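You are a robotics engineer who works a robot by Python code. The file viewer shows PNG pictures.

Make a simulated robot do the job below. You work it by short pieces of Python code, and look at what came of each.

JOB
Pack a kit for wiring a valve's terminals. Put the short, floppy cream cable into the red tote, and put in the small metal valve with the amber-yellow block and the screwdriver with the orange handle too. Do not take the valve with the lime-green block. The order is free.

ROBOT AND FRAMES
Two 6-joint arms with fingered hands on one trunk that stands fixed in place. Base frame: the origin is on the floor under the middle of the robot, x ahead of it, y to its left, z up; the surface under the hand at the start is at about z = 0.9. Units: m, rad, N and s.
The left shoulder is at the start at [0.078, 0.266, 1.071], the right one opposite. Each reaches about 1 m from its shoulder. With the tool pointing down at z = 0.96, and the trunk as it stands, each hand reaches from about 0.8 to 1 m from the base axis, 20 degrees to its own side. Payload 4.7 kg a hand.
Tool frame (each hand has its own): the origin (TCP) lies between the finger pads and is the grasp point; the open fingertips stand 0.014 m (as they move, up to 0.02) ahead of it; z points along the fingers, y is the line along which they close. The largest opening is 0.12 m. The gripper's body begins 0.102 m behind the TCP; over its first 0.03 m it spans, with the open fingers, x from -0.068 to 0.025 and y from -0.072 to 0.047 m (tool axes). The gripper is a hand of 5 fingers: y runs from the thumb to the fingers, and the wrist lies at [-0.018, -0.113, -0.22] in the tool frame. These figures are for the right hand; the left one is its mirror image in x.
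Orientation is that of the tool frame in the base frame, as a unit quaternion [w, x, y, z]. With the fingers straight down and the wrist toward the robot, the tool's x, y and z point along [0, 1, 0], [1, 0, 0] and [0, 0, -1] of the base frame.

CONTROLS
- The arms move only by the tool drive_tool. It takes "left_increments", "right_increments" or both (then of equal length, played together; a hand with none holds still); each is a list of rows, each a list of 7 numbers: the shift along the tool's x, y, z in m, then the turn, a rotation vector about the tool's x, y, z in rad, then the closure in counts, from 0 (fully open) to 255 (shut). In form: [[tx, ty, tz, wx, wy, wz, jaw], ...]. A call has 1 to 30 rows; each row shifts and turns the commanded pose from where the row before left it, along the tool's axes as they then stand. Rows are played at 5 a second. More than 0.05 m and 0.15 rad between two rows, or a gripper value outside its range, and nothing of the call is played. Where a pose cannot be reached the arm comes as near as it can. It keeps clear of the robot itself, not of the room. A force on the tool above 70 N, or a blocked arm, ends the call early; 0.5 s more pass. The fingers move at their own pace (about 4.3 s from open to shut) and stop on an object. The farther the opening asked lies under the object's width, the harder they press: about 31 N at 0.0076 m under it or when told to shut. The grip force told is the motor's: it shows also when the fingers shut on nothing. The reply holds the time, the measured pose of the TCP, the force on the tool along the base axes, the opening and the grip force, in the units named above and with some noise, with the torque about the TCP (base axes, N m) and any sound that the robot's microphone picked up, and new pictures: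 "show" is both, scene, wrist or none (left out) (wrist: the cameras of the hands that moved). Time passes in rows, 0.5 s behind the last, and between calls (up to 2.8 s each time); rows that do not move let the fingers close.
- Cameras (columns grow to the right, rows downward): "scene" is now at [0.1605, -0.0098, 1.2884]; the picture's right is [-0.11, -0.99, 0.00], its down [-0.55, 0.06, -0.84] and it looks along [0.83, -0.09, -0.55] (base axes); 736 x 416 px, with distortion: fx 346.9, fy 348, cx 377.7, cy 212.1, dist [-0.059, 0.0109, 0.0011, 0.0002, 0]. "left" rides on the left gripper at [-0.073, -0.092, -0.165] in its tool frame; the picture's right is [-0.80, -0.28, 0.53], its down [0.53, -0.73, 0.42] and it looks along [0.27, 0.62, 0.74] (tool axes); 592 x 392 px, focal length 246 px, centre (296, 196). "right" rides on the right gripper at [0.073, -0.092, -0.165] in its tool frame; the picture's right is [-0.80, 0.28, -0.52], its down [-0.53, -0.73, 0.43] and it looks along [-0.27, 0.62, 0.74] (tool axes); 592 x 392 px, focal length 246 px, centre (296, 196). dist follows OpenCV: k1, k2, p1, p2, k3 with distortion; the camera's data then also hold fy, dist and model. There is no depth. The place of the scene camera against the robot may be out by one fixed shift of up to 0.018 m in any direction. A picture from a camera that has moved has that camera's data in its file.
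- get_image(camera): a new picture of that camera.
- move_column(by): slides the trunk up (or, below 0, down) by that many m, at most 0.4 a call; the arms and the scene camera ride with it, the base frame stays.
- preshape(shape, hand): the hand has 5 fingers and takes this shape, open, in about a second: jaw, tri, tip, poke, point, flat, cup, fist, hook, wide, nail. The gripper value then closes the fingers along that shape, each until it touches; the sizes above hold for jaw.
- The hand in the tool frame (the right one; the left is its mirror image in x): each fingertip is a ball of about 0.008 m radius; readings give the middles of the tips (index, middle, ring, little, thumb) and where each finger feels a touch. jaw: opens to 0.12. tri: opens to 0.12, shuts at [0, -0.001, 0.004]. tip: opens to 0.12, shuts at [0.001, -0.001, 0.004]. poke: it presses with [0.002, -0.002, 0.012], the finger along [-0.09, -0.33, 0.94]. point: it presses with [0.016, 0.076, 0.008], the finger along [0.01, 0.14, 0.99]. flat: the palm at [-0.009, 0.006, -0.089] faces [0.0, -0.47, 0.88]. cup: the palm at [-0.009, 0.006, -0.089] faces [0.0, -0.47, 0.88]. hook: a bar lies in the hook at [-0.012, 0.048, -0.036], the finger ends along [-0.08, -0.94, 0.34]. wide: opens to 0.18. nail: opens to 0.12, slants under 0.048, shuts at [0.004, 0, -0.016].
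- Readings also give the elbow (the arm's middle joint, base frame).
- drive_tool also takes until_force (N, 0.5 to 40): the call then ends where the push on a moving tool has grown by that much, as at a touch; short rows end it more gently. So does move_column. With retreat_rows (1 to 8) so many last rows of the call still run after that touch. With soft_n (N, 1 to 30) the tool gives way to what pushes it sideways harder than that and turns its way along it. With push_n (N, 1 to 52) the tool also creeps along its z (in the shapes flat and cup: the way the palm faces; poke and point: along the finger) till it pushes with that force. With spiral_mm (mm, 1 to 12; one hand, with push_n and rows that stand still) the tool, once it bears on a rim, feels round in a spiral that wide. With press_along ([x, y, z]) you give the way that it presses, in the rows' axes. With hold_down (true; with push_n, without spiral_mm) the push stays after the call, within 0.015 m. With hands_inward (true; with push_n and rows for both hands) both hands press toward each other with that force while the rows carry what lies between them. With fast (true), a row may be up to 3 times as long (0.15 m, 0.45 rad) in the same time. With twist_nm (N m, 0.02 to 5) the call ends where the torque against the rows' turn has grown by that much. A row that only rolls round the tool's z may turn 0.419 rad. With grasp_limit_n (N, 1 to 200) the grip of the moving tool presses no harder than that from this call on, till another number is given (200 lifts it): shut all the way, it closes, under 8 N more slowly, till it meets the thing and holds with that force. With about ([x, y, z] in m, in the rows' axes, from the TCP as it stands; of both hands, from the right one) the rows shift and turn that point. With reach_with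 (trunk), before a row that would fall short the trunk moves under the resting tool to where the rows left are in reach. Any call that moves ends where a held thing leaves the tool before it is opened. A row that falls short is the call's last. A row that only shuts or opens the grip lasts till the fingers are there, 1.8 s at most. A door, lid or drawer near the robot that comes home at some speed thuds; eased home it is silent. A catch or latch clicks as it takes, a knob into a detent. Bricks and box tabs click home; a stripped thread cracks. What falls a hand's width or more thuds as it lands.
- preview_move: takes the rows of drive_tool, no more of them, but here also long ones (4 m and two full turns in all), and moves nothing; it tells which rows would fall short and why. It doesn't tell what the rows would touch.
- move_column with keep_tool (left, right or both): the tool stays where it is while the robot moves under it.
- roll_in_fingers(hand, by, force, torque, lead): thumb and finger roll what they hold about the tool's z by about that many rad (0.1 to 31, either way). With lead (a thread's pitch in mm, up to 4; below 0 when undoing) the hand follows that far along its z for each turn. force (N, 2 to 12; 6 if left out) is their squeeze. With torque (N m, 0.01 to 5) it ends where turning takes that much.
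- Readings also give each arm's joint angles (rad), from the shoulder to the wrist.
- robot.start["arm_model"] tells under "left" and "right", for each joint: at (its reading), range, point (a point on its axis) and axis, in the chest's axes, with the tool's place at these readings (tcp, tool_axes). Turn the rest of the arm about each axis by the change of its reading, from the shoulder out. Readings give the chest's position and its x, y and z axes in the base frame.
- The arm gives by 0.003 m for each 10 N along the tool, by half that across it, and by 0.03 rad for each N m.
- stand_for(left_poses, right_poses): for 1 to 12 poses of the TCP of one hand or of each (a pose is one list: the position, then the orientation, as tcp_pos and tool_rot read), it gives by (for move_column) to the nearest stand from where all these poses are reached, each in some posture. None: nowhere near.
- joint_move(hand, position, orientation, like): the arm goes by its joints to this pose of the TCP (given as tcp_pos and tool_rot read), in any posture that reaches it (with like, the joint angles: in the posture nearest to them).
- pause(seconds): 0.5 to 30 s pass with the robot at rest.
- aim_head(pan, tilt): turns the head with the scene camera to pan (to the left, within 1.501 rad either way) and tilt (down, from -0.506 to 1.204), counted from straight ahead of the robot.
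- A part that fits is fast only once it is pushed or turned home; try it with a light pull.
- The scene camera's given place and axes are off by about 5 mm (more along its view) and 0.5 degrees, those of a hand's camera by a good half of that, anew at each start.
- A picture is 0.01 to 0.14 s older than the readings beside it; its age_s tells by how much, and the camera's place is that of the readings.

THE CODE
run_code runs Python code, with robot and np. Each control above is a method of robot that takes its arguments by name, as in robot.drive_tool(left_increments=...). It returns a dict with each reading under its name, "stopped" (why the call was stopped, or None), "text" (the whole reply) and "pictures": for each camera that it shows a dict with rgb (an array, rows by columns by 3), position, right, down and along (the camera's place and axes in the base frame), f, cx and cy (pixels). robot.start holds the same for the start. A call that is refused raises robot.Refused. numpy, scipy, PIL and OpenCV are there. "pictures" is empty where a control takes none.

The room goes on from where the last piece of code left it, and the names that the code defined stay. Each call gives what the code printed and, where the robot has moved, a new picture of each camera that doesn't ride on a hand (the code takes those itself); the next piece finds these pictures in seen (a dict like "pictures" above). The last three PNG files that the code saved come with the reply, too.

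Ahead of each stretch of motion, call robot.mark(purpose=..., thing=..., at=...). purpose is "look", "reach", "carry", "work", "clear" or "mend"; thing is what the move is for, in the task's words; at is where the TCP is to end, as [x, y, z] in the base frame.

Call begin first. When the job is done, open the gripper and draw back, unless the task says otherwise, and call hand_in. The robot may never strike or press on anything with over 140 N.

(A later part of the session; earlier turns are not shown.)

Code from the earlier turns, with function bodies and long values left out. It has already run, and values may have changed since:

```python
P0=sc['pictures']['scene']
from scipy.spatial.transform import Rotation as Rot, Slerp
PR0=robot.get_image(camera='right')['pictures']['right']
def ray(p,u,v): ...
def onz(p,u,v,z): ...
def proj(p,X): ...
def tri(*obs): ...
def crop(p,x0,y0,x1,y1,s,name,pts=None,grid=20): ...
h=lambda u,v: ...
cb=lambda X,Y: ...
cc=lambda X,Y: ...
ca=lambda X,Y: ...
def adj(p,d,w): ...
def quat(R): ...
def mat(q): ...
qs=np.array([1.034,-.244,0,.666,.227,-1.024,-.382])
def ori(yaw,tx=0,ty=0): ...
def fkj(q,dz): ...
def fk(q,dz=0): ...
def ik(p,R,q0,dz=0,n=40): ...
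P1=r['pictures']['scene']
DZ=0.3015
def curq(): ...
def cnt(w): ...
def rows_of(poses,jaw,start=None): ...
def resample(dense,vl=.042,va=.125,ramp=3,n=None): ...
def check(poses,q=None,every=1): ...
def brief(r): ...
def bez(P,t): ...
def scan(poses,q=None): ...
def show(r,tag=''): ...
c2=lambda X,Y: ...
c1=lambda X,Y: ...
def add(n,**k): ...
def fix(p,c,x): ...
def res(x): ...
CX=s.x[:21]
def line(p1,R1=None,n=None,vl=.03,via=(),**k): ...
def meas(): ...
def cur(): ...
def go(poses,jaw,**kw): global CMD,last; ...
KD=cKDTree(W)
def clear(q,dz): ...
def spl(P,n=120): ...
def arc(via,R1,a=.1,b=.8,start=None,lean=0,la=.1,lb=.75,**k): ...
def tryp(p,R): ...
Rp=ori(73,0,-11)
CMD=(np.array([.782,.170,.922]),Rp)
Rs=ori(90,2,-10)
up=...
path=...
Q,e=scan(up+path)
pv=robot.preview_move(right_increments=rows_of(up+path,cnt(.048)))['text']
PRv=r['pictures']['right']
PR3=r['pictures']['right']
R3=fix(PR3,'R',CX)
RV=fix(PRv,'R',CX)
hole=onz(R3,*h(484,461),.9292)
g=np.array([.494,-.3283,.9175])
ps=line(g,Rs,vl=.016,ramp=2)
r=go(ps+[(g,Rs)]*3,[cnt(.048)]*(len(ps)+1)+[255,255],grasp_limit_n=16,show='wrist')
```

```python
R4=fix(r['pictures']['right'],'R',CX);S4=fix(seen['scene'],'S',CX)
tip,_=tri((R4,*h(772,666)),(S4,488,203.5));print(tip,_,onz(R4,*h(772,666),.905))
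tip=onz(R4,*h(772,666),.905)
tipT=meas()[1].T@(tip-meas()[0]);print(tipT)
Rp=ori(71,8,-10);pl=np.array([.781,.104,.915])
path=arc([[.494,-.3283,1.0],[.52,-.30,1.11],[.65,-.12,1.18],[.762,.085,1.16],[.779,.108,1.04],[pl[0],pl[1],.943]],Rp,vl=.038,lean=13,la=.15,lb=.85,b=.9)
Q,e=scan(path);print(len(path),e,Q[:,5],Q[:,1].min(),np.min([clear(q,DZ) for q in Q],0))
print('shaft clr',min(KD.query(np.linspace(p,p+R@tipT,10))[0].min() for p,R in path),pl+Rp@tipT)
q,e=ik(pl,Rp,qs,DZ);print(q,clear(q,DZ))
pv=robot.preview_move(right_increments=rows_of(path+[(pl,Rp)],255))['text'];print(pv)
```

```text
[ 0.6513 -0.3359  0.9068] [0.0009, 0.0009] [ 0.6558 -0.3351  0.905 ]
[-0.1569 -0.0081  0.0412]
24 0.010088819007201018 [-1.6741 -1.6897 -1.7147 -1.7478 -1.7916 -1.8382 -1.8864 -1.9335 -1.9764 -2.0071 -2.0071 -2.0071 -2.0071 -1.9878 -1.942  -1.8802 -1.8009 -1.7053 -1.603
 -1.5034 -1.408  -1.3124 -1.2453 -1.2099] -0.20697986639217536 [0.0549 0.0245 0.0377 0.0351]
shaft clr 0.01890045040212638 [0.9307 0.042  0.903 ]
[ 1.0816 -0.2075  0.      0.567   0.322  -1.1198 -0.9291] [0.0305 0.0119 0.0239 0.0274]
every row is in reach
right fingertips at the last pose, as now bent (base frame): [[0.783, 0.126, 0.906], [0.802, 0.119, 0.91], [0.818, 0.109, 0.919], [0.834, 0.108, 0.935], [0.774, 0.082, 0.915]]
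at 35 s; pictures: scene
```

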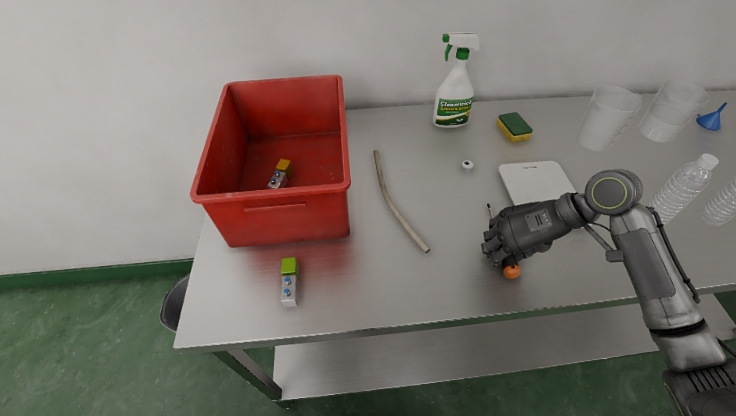

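```python
pl=np.array([.780,.106,.915])
path=arc([[.494,-.3283,1.0],[.52,-.30,1.11],[.65,-.12,1.17],[.762,.10,1.165],[.778,.114,1.04],[pl[0],pl[1],.943]],Rp,vl=.038,lean=16,la=.12,lb=.85,b=.9)
Q,e=scan(path);print(len(path),e,Q[:,5].min(),Q[:,1].min(),np.min([clear(q,DZ) for q in Q],0))
sc=min(KD.query(np.linspace(p,p+R@tipT,10))[0].min() for p,R in path);print(sc)
pv=robot.preview_move(right_increments=rows_of(path+[(pl,Rp)],255))['text'];print(pv)
assert 'every row is in reach' in pv and e<1e-3 and sc>.02
robot.mark(purpose='carry',thing='screwdriver with the orange handle',at=[.780,.106,.921])
r=go(path,255,show='wrist');show(r)
p=robot.get_image(camera='left')['pictures']['left'];crop(p,320,0,592,260,4,'left.png')
```

```text
24 3.494643225277485e-05 -2.006911715128626 -0.21069643005229968 [0.0548 0.0262 0.037  0.0367]
0.027772666653045498
every row is in reach
right fingertips at the last pose, as now bent (base frame): [[0.782, 0.128, 0.906], [0.8, 0.121, 0.91], [0.817, 0.111, 0.919], [0.833, 0.11, 0.935], [0.773, 0.084, 0.915]]
time_s: 40.7
right_tcp_pos: [0.7836, 0.11, 0.9486]
right_tool_rot: [0.081, 0.156, 0.982, -0.075]
right_force: [-1.4, 0.3, 10.7]
right_moment: [0.37, -0.25, 0.05]
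right_width: 0.0247
right_gripper_force: 16.1
right_shape: jaw
right_fingertips: [[0.0072, 0.0207, 0.0051], [-0.0133, 0.0209, 0.0044], [-0.0333, 0.015, -0.0001], [-0.051, 0.0179, -0.0133], [0.0016, -0.0226, 0.004]]
right_touch: [[0.009, 0.0161, 0.0032], [-0.0113, 0.0391, 0.0022], [-0.0295, 0.0089, 0.0032], -, [0.0008, -0.0171, 0.0042]]
right_joint angles: [1.091, -0.209, 0.0, 0.654, 0.321, -1.185, -0.906]
right_elbow: [0.4356, -0.1057, 1.184]
right joints allow a turn about the tool's z of: [0.175, -0.175]
chest position: [0.0034, 0.0024, 1.3697]
stopped: None
meas-cmd [0.0036 0.004  0.0056] [ 0.0132 -0.0152  0.0065]
at 41 s; pictures: scene, right.png, left.png
```

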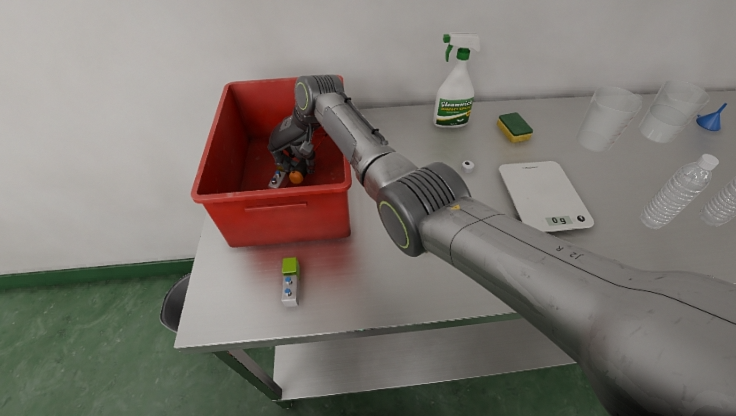

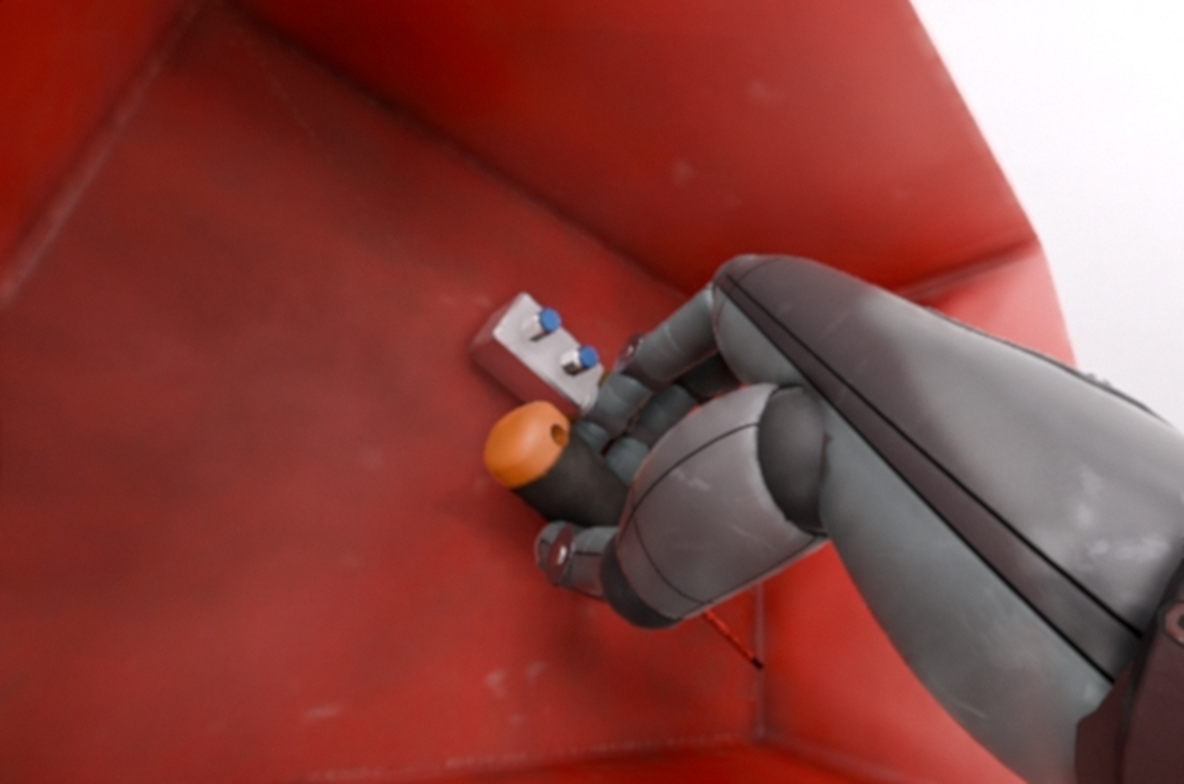

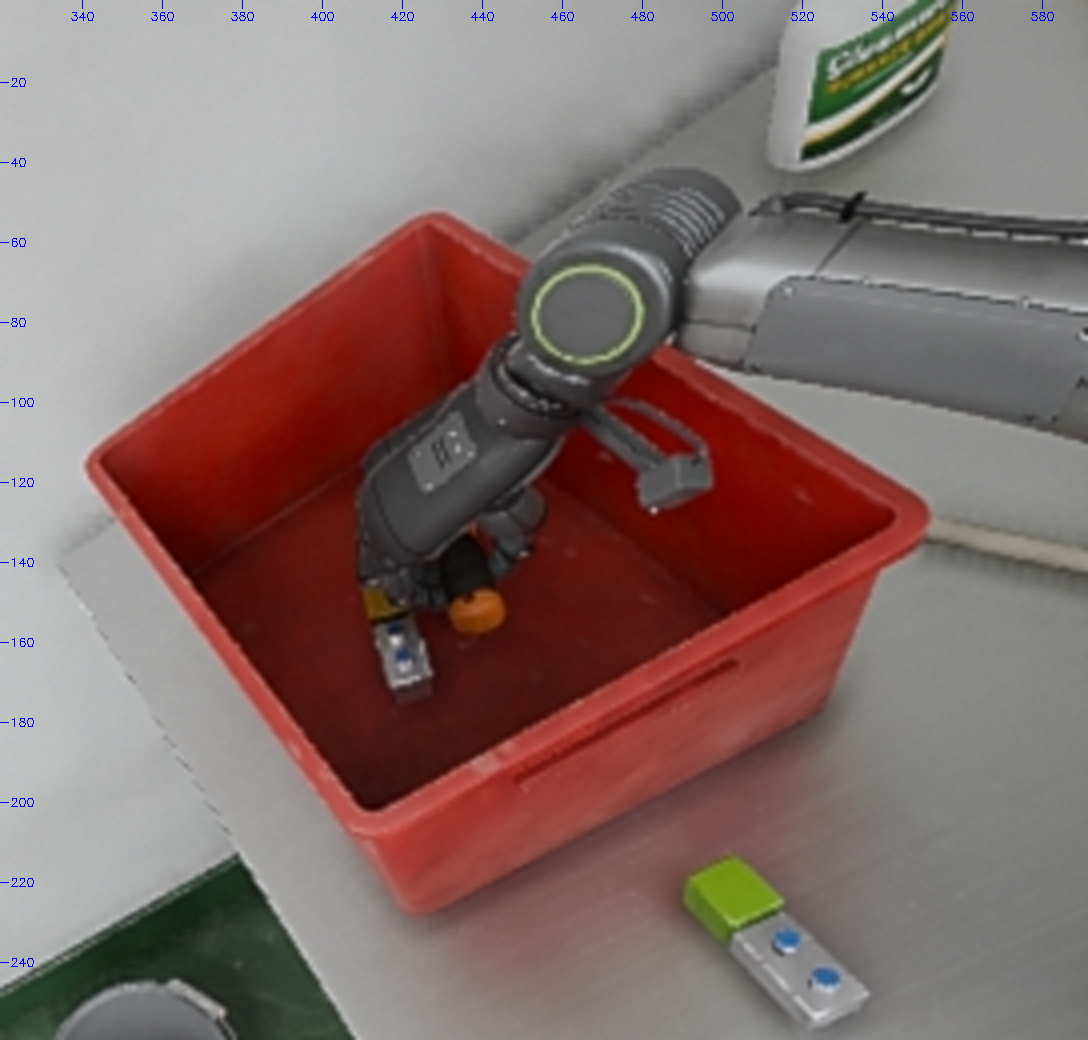

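```python
for yaw,tx,ty,x,y in[(73,13,-9,.768,.089),(73,15,-9,.765,.089),(71,13,-10,.77,.09),(73,12,-9,.765,.093)]:
    R=ori(yaw,tx,ty);p=np.array([x,y,.921]);q,e=ik(p,R,curq(),DZ)
    print(yaw,tx,q[:4],clear(q,DZ),'tip',p+R@tipT,'sep',(np.array([.784,.1675])-p[:2])@[.342,.94],'knuckle',(R@[.007,.042,.003])[2])
```

```text
73 13 [ 1.0772 -0.2105  0.      0.6141] [0.042  0.0147 0.0263 0.026 ] tip [0.919  0.0308 0.9071] sep 0.07926200000000001 knuckle -0.0134020415585335
73 15 [ 1.0946 -0.2186  0.      0.5873] [0.0454 0.0206 0.0266 0.0302] tip [0.9159 0.0303 0.9075] sep 0.08028800000000001 knuckle -0.01479022955315069
71 13 [ 1.0675 -0.2183  0.      0.6323] [0.0415 0.017  0.0237 0.0271] tip [0.9193 0.0271 0.9099] sep 0.07763800000000001 knuckle -0.013511028967615009
73 12 [ 1.0559 -0.2161  0.      0.652 ] [0.04   0.0156 0.0223 0.0272] tip [0.9161 0.035  0.9069] sep 0.07652800000000001 knuckle -0.012701717932781798
at 41 s; pictures: none, as the robot has not moved
```

```python
Rp2=ori(73,13,-9)
sl=Slerp([0,1],Rot.from_matrix([Rp,Rp2]))
robot.mark(purpose='mend',thing='screwdriver with the orange handle',at=[.767,.089,.948])
r=go([(np.array([.780,.106,.952]),Rp),(np.array([.777,.102,.956]),sl(.3).as_matrix()),(np.array([.771,.094,.954]),sl(.7).as_matrix()),(np.array([.767,.089,.948]),Rp2)],255,show='none')
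assert abs(r['right_force'][2])<3
robot.mark(purpose='carry',thing='screwdriver with the orange handle',at=[.767,.089,.924])
r=go([(np.array([.767,.089,z]),Rp2) for z in np.linspace(.948,.916,9)[1:]],255,until_force=3,show='wrist');show(r)
p=robot.get_image(camera='left')['pictures']['left'];crop(p,320,0,592,260,4,'left.png')
```

```text
time_s: 42.0
right_tcp_pos: [0.769, 0.091, 0.9468]
right_tool_rot: [0.061, 0.137, 0.981, -0.122]
right_force: [0.0, 0.5, -0.8]
right_moment: [0.02, 0.07, -0.01]
right_width: 0.0244
right_gripper_force: 15.8
right_shape: jaw
right_fingertips: [[0.0072, 0.0207, 0.0051], [-0.0133, 0.0208, 0.0052], [-0.0333, 0.015, -0.0001], [-0.051, 0.0179, -0.0133], [0.0016, -0.0226, 0.004]]
right_touch: [[0.008, 0.0162, 0.0044], [-0.0125, 0.0147, 0.004], [-0.0297, 0.0086, 0.0032], -, [0.0006, -0.0163, 0.0041]]
right_joint angles: [1.086, -0.209, 0.0, 0.689, 0.267, -1.309, -0.908]
right_elbow: [0.4346, -0.1071, 1.1834]
right joints allow a turn about the tool's z of: [0.175, -0.175]
chest position: [0.0055, 0.0035, 1.3699]
stopped: None
meas-cmd [ 0.002   0.002  -0.0012] [ 0.002  -0.0013  0.0015]
time_s: 44.0
right_tcp_pos: [0.7698, 0.0896, 0.9258]
right_tool_rot: [0.063, 0.138, 0.981, -0.12]
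right_force: [-0.2, -0.4, 0.5]
right_moment: [0.09, 0.02, -0.03]
right_width: 0.025
right_gripper_force: 16.2
right_shape: jaw
right_fingertips: [[0.0059, 0.0217, 0.0052], [-0.0127, 0.0214, 0.0044], [-0.0333, 0.015, -0.0001], [-0.051, 0.0179, -0.0133], [-0.0003, -0.0234, 0.0048]]
right_touch: [[0.0064, 0.016, 0.0041], [-0.0126, 0.0153, 0.003], [-0.03, 0.0091, 0.0026], -, [0.0004, -0.0173, 0.0042]]
right_joint angles: [1.084, -0.209, 0.0, 0.63, 0.274, -1.246, -0.927]
right_elbow: [0.4359, -0.1101, 1.1795]
right joints allow a turn about the tool's z of: [0.175, -0.175]
chest position: [0.0053, 0.0034, 1.3699]
stopped in row 8 (right hand): the force on the tool changed by as much as was asked; the commanded pose now lies on the row's line, as far along as the tool got
stopped: stopped in row 8 (right hand): the force on the tool changed by as much as was asked; the commanded pose now lies on the row's line, as far along as the tool got
meas-cmd [0. 0. 0.] [0. 0. 0.]
at 44 s; pictures: scene, right.png, left.png
```

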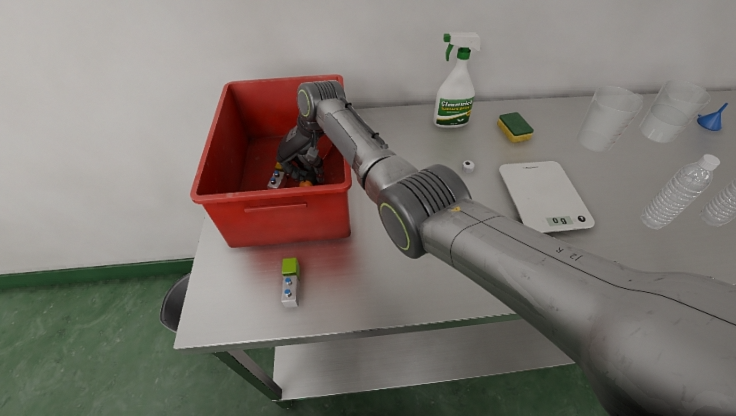

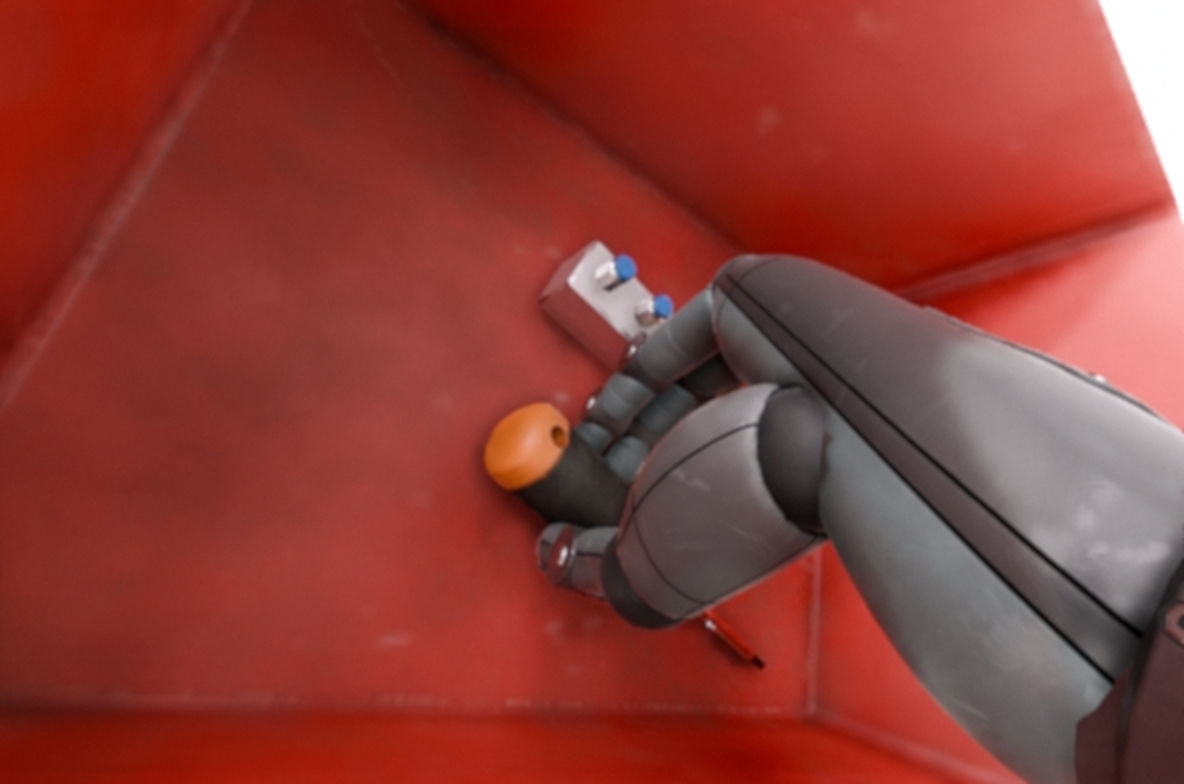

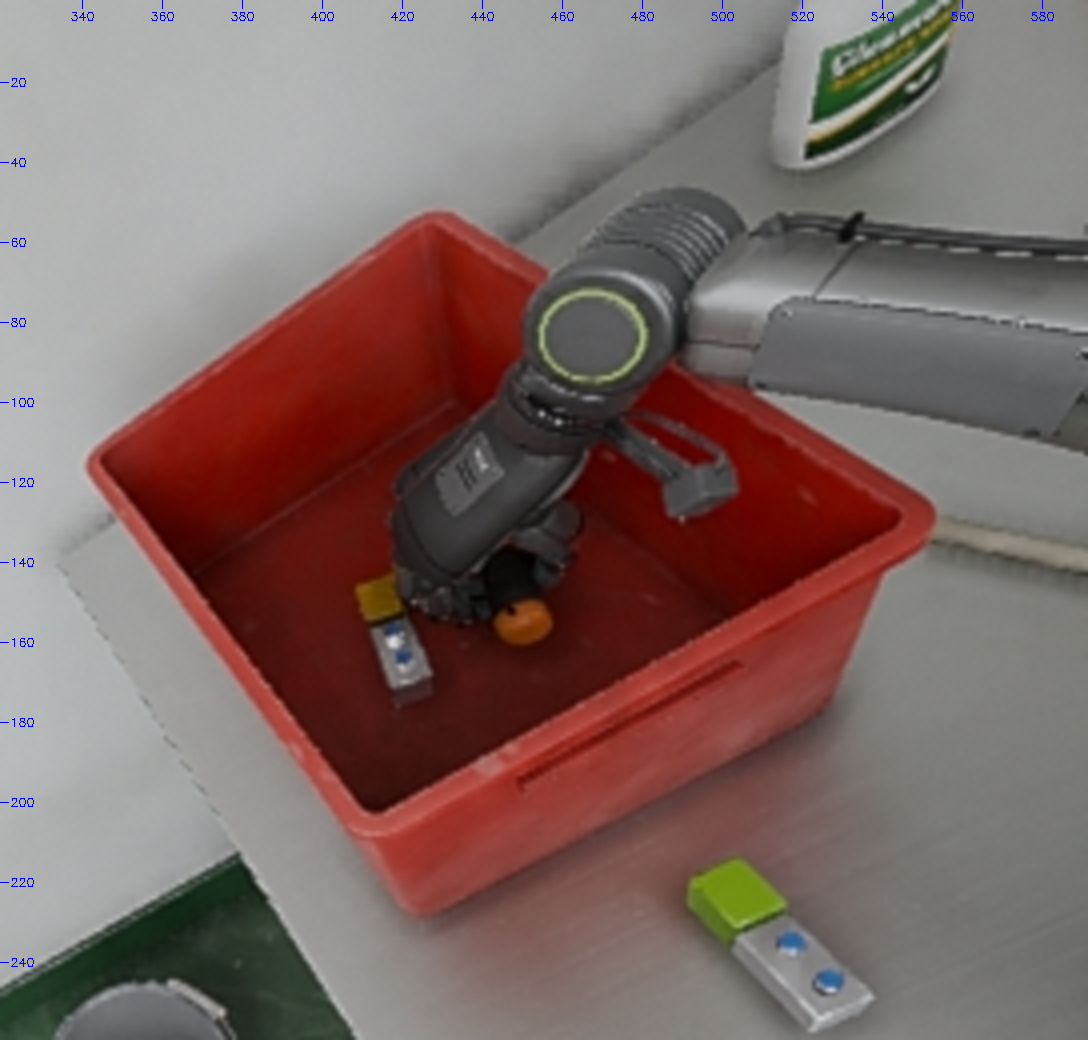

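```python
SS=fix(P1,'S',CX)
cl=[(752,301),(755,325),(761,352),(768,378),(779,404),(797,430),(817,457),(837,481),(856,501)]
C=np.array([onz(SS,*h(*uv),.907) for uv in cl]);print(C)
sC=np.r_[0,np.cumsum(np.linalg.norm(np.diff(C,axis=0),axis=1))];print(sC)
mid=np.array([np.interp(sC[-1]/2,sC,C[:,k]) for k in range(3)]);print(mid,np.degrees(np.arctan2(-np.diff(C[:,1]),-np.diff(C[:,0]))))
crop(SS,340,140,450,265,8,'a.png',pts=list(C)+[mid])
crop(fix(PR0,'R',CX),110,220,230,392,6,'b.png',pts=list(C)+[mid])
crop(fix(P0,'S',CX),350,160,470,285,8,'c.png',pts=list(C)+[mid])
```

```text
[[ 0.872  -0.0844  0.907 ]
 [ 0.8241 -0.0832  0.907 ]
 [ 0.7734 -0.0852  0.907 ]
 [ 0.7276 -0.0885  0.907 ]
 [ 0.684  -0.0965  0.907 ]
 [ 0.6421 -0.1121  0.907 ]
 [ 0.6009 -0.1289  0.907 ]
 [ 0.566  -0.1456  0.907 ]
 [ 0.5379 -0.1613  0.907 ]]
[0.     0.0479 0.0986 0.1446 0.1888 0.2336 0.2781 0.3168 0.349 ]
[ 0.6982 -0.0939  0.907 ] [-1.5423  2.2743  4.1633 10.3456 20.4925 22.2198 25.4469 29.2977]
at 44 s; pictures: a.png, b.png, c.png
```

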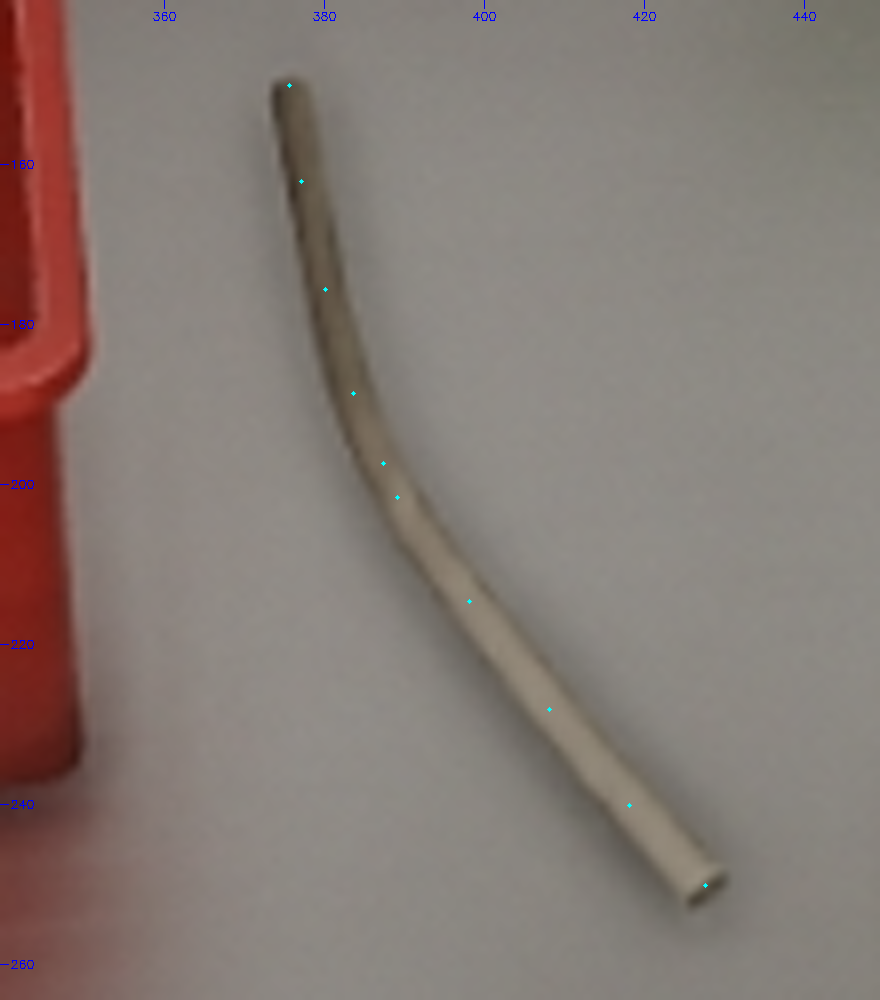

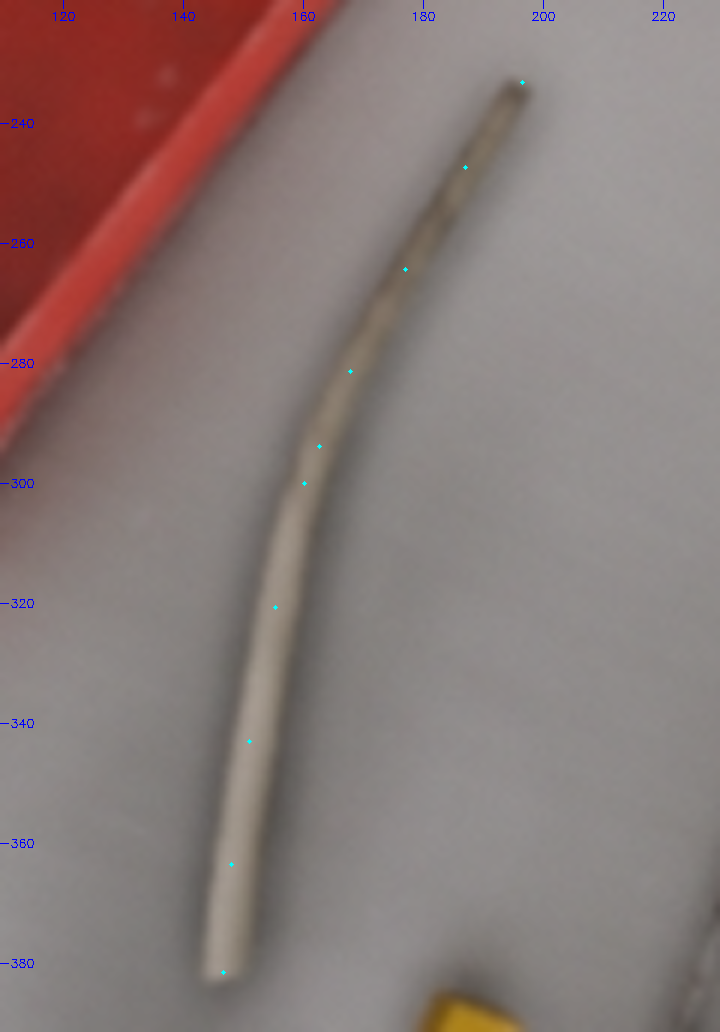

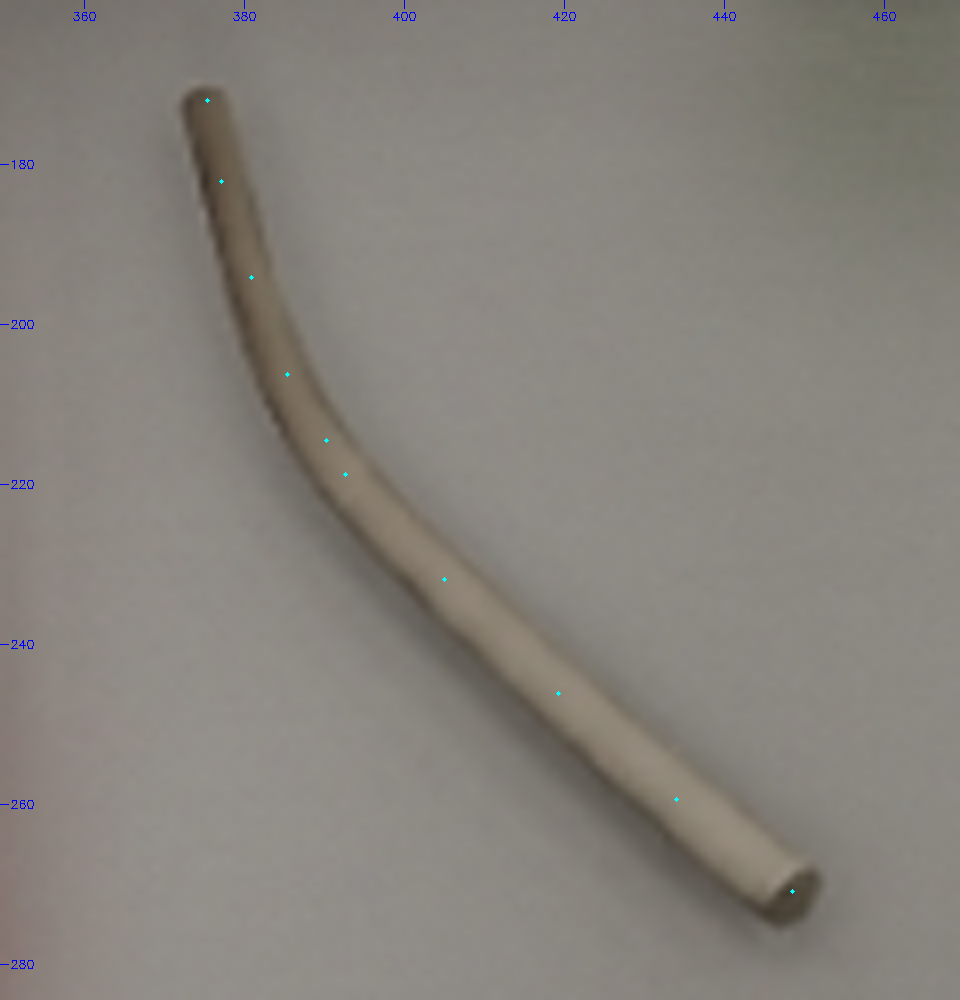

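```python
CMD=(np.array([.767,.089,.9255]),Rp2)
HB=np.array([[x,y,z] for x in(-.066,-.02,.028) for y,z in((.05,.012),(.064,-.02),(.062,-.05),(.055,-.08),(.047,-.11),(0,-.15),(-.079,-.14))]+[[x,y,z] for x in(-.015,.025) for y,z in((-.04,.012),(-.06,-.03),(-.07,-.09))])
Rc=ori(100,-2,0)
sl=Slerp([0,1],Rot.from_matrix([Rp2,ori(78,6,-12)]))
up=[CMD]+resample([(bez([CMD[0],[.767,.089,1.0],[.768,.095,1.08],[.762,.07,1.12]],t),sl(t**3).as_matrix()) for t in np.linspace(0,1,60)],vl=.04,ramp=2)
path=arc([[.755,.02,1.15],[.73,-.10,1.15],[.70,-.115,1.06],[.696,-.097,1.0],[.695,-.094,.955]],Rc,start=up[-1],a=0,b=.95,lean=7,la=0,lb=1,vl=.04,ramp=2)
Q,e=scan(up+path);print(len(up),len(path),e,Q[:,5],Q[:,1].min());print(np.array([clear(q,DZ) for q in Q]).T)
pv=robot.preview_move(right_increments=rows_of(up+path,cnt(.044)))['text'];print(pv)
```

```text
7 10 6.024334797795843e-05 [-1.2595 -1.3175 -1.4177 -1.5044 -1.5831 -1.6549 -1.6846 -1.7262 -1.7946 -1.8423 -1.8726 -1.8904 -1.8969 -1.8943 -1.8761 -1.8349 -1.8058] -0.21177351443944964
[[0.0456 0.0606 0.0844 0.106  0.1254 0.1412 0.1478 0.1545 0.1697 0.1897 0.2136 0.2346 0.2392 0.2292 0.2136 0.1918 0.1815]
 [0.0162 0.0235 0.0468 0.078  0.1109 0.1423 0.1555 0.1633 0.1754 0.1858 0.1951 0.1977 0.1843 0.1603 0.1349 0.1155 0.1098]
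 [0.0281 0.042  0.0757 0.1115 0.1464 0.1756 0.1868 0.1955 0.2098 0.2241 0.24   0.2525 0.2505 0.2369 0.2186 0.201  0.1939]
 [0.0256 0.0261 0.0274 0.0277 0.0333 0.0321 0.0371 0.037  0.0497 0.0478 0.0391 0.0423 0.0451 0.0301 0.0253 0.0282 0.0316]]
every row is in reach
right fingertips at the last pose, as now bent (base frame): [[0.686, -0.074, 0.951], [0.705, -0.071, 0.952], [0.726, -0.074, 0.956], [0.743, -0.068, 0.97], [0.7, -0.117, 0.95]]
at 44 s; pictures: scene
```

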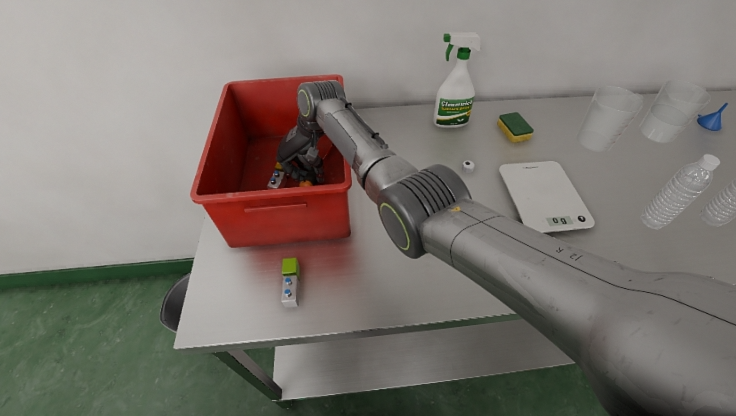

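```python
path=arc([[.755,.02,1.15],[.73,-.105,1.155],[.70,-.118,1.06],[.696,-.097,1.0],[.695,-.094,.945]],Rc,start=up[-1],a=0,b=.95,lean=4,la=0,lb=1,vl=.034,ramp=2)
Q,e=scan(up+path);print(e,Q[:,5].min(),np.min([clear(q,DZ) for q in Q],0));assert e<1e-3
robot.mark(purpose='clear',thing='screwdriver with the orange handle',at=up[-1][0].tolist())
r=go(up,cnt(.044),show='wrist');PRs=r['pictures']['right'];show(r,'_v')
assert r['stopped'] is None and 'right_touch' not in r['text']
robot.mark(purpose='reach',thing='short, floppy cream cable',at=[.695,-.094,.914])
r=go(path,np.linspace(cnt(.044),cnt(.034),len(path)),show='wrist');show(r);PR5=r['pictures']['right']
```

```text
6.024334797795843e-05 -1.9108833618763592 [0.0456 0.0162 0.0281 0.0256]
time_s: 47.1
right_tcp_pos: [0.762, 0.0717, 1.12]
right_tool_rot: [0.1, 0.098, 0.988, -0.063]
right_force: [-0.1, 0.1, 0.4]
right_moment: [0.01, 0.02, 0.0]
right_width: 0.045
right_gripper_force: 0.0
right_shape: jaw
right_fingertips: [[0.0071, 0.0315, 0.0044], [-0.0128, 0.0313, 0.0026], [-0.0329, 0.031, 0.0001], [-0.05, 0.0331, -0.0148], [0.0001, -0.0323, 0.0037]]
right_joint angles: [1.11, -0.134, 0.0, 1.152, 0.424, -1.679, -0.878]
right_elbow: [0.4517, -0.133, 1.1912]
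right joints allow a turn about the tool's z of: [0.524, -0.698]
chest position: [0.0052, 0.0032, 1.3699]
stopped: None
meas-cmd [0.     0.0017 0.    ] [-0.0011 -0.0032  0.0008]
time_s: 50.4
right_tcp_pos: [0.6976, -0.092, 0.9441]
right_tool_rot: [0.0, -0.087, 0.996, 0.016]
right_force: [0.8, 0.3, 1.0]
right_moment: [-0.03, 0.02, 0.03]
right_width: 0.0359
right_gripper_force: 0.2
right_shape: jaw
right_fingertips: [[0.007, 0.0247, 0.0038], [-0.0129, 0.0248, 0.004], [-0.0323, 0.0257, 0.0], [-0.051, 0.0287, -0.0137], [-0.0001, -0.026, 0.003]]
right_joint angles: [0.815, 0.108, 0.0, 1.084, 0.871, -1.78, -1.377]
right_elbow: [0.4136, -0.2664, 1.1009]
right joints allow a turn about the tool's z of: [1.571, -0.873]
chest position: [0.0045, 0.0009, 1.37]
stopped: None
meas-cmd [ 0.0026  0.002  -0.0009] [-0.0025 -0.0033 -0.0003]
at 50 s; pictures: scene, right_v.png, right.png
```

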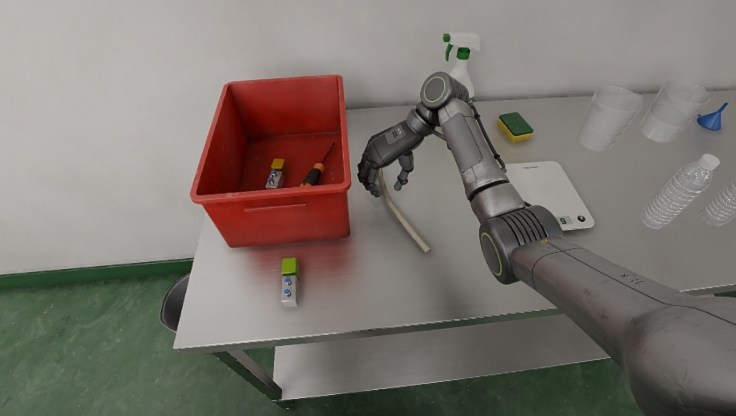

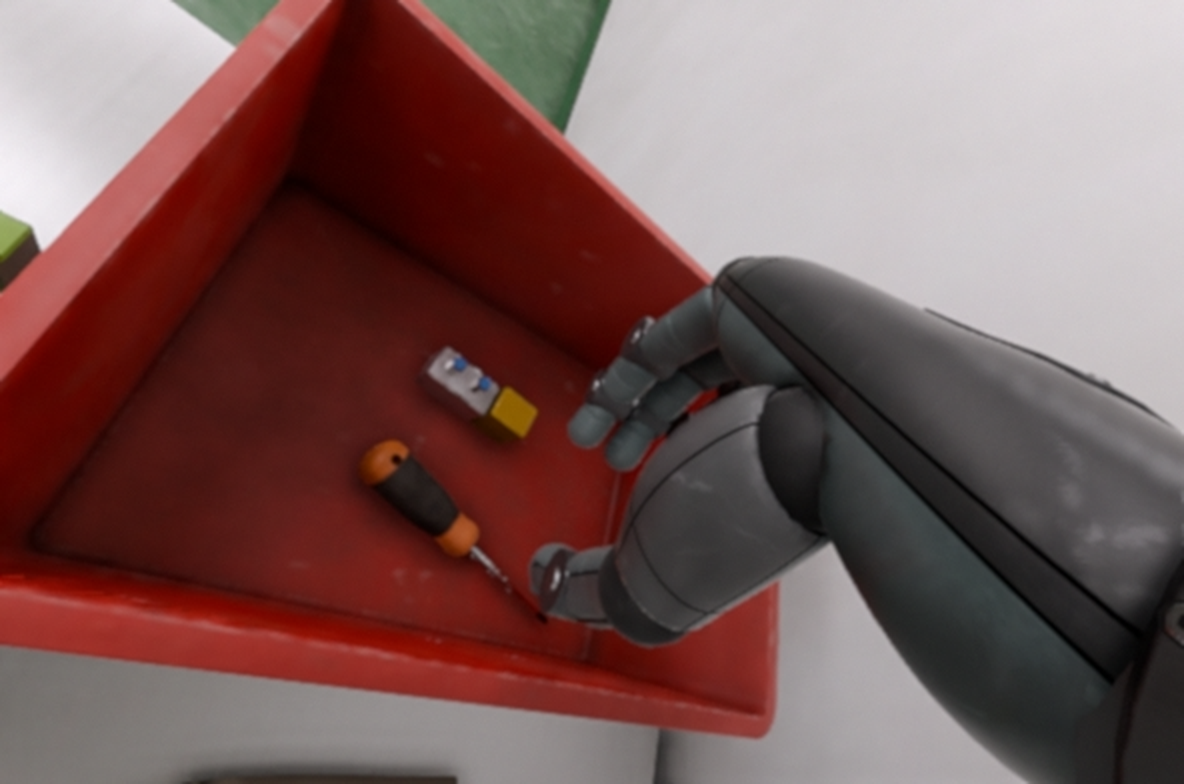

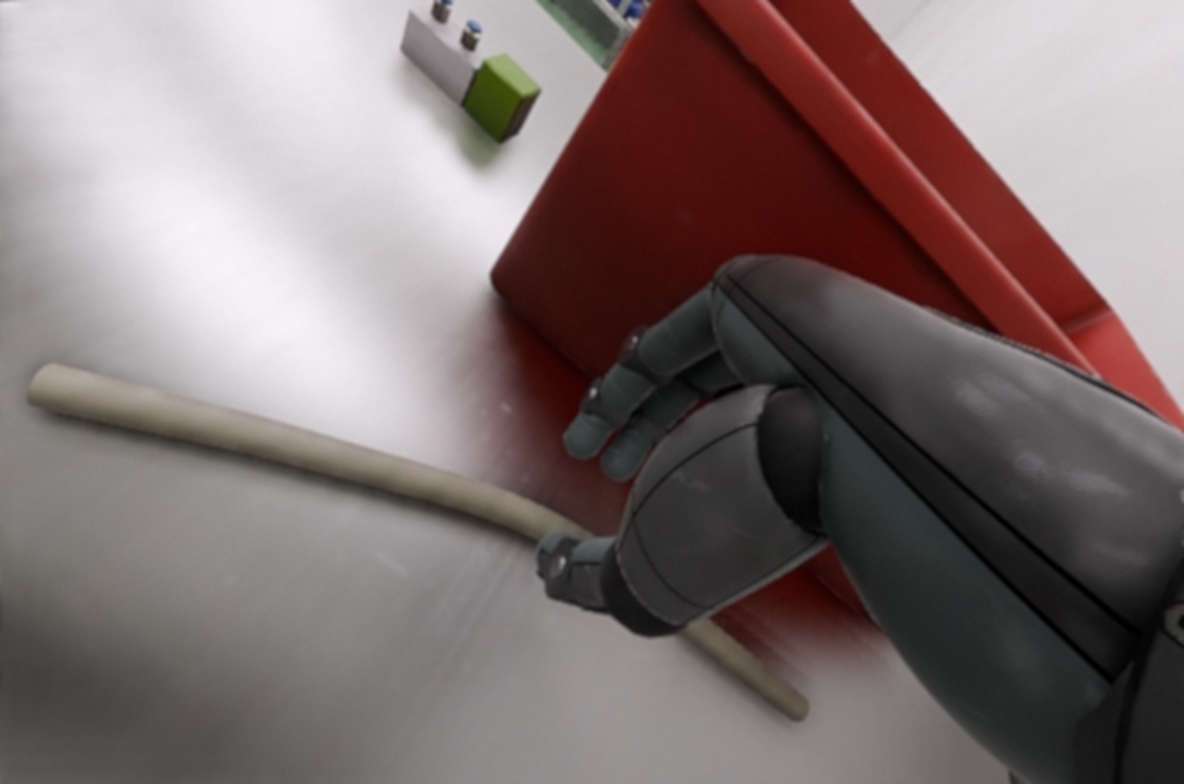

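```python
R5=fix(PR5,'R',CX)
C5=np.array([onz(R5,*h(*uv),.907) for uv in[(38,384),(200,424),(350,464),(450,491),(500,507),(540,523),(705,635),(803,712)]]);print(C5)
print('dia',np.linalg.norm(onz(R5,*h(454,474),.907)-onz(R5,*h(445,508),.907)))
yc=np.interp(.697,C5[:,0],C5[:,1]);print(yc)
assert abs(yc+.094)<.005
g=np.array([.695,yc-.0015,.908])
r=go([(np.array([g[0],g[1],z]),Rc) for z in np.linspace(.945,.908,10)[1:]],cnt(.034),until_force=3,show='wrist');show(r)
```

```text
[[ 0.5372 -0.1643  0.907 ]
 [ 0.5751 -0.1463  0.907 ]
 [ 0.6202 -0.1261  0.907 ]
 [ 0.6571 -0.1097  0.907 ]
 [ 0.6788 -0.1013  0.907 ]
 [ 0.6983 -0.0953  0.907 ]
 [ 0.8018 -0.0869  0.907 ]
 [ 0.8742 -0.086   0.907 ]]
dia 0.015435520876748501
-0.09573686584803819
time_s: 52.8
right_tcp_pos: [0.696, -0.0961, 0.9161]
right_tool_rot: [0.0, -0.087, 0.996, 0.015]
right_force: [0.4, -0.3, 2.1]
right_moment: [-0.1, 0.01, 0.0]
right_width: 0.0346
right_gripper_force: 0.0
right_shape: jaw
right_fingertips: [[0.007, 0.0247, 0.0038], [-0.0129, 0.0248, 0.004], [-0.0323, 0.0257, 0.0], [-0.051, 0.0287, -0.0137], [-0.0005, -0.0263, 0.0052]]
right_touch: [-, -, -, -, [0.0058, -0.0298, 0.0151]]
right_joint angles: [0.801, 0.106, 0.0, 1.023, 0.855, -1.733, -1.435]
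right_elbow: [0.4101, -0.269, 1.0986]
right joints allow a turn about the tool's z of: [1.571, -0.698]
chest position: [0.0046, 0.0008, 1.37]
stopped in row 9 (right hand): the force on the tool changed by as much as was asked; the commanded pose now lies on the row's line, as far along as the tool got
stopped: stopped in row 9 (right hand): the force on the tool changed by as much as was asked; the commanded pose now lies on the row's line, as far along as the tool got
meas-cmd [0. 0. 0.] [0. 0. 0.]
at 53 s; pictures: scene, right.png
```

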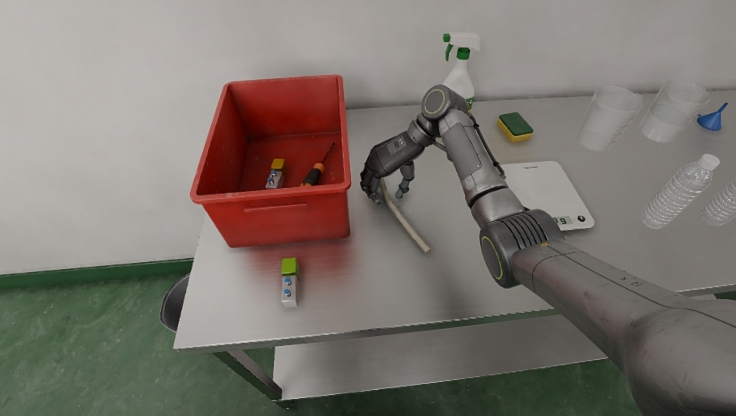

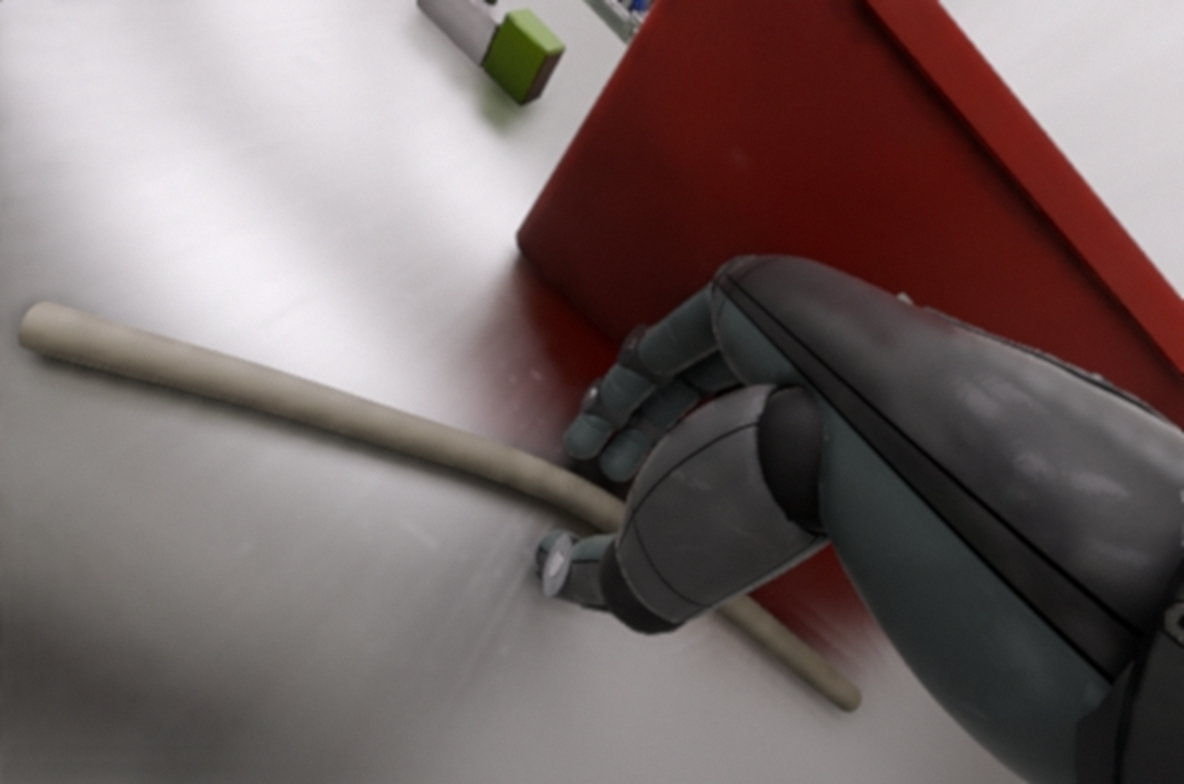

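```python
CMD=(np.array([.695,g[1],.9158]),Rc)
Rc2=ori(100,1.5,0);g2=np.array([.695,g[1],.9138])
r=go([(g2,Rc2)]*4,[cnt(.034),255,255,255],grasp_limit_n=12,show='wrist')
crop(r['pictures']['right'],220,160,380,320,6,'a.png')
p=robot.get_image(camera='scene')['pictures']['scene'];crop(p,340,130,450,265,8,'b.png')
```

```text
time_s: 55.1
right_tcp_pos: [0.6969, -0.0974, 0.9166]
right_tool_rot: [0.007, -0.088, 0.996, -0.012]
right_force: [-2.2, 1.3, 8.3]
right_mean force: [-1.04, 1.06, 7.9]
right_moment: [0.06, -0.11, 0.08]
right_width: 0.0033
right_gripper_force: 12.0
right_shape: jaw
right_fingertips: [[0.0073, 0.015, 0.0064], [-0.0136, 0.014, 0.0049], [-0.0324, 0.0083, 0.0015], [-0.0495, 0.0094, -0.0146], [-0.0004, -0.0131, 0.0055]]
right_joint angles: [0.803, 0.091, 0.0, 1.045, 0.791, -1.747, -1.426]
right_elbow: [0.4076, -0.2583, 1.0965]
right joints allow a turn about the tool's z of: [1.571, -0.698]
chest position: [0.0034, 0.0028, 1.3694]
stopped: None
meas-cmd [ 0.0019 -0.0002  0.0028] [ 0.0031 -0.0115  0.0019]
at 55 s; pictures: scene, a.png, b.png
```

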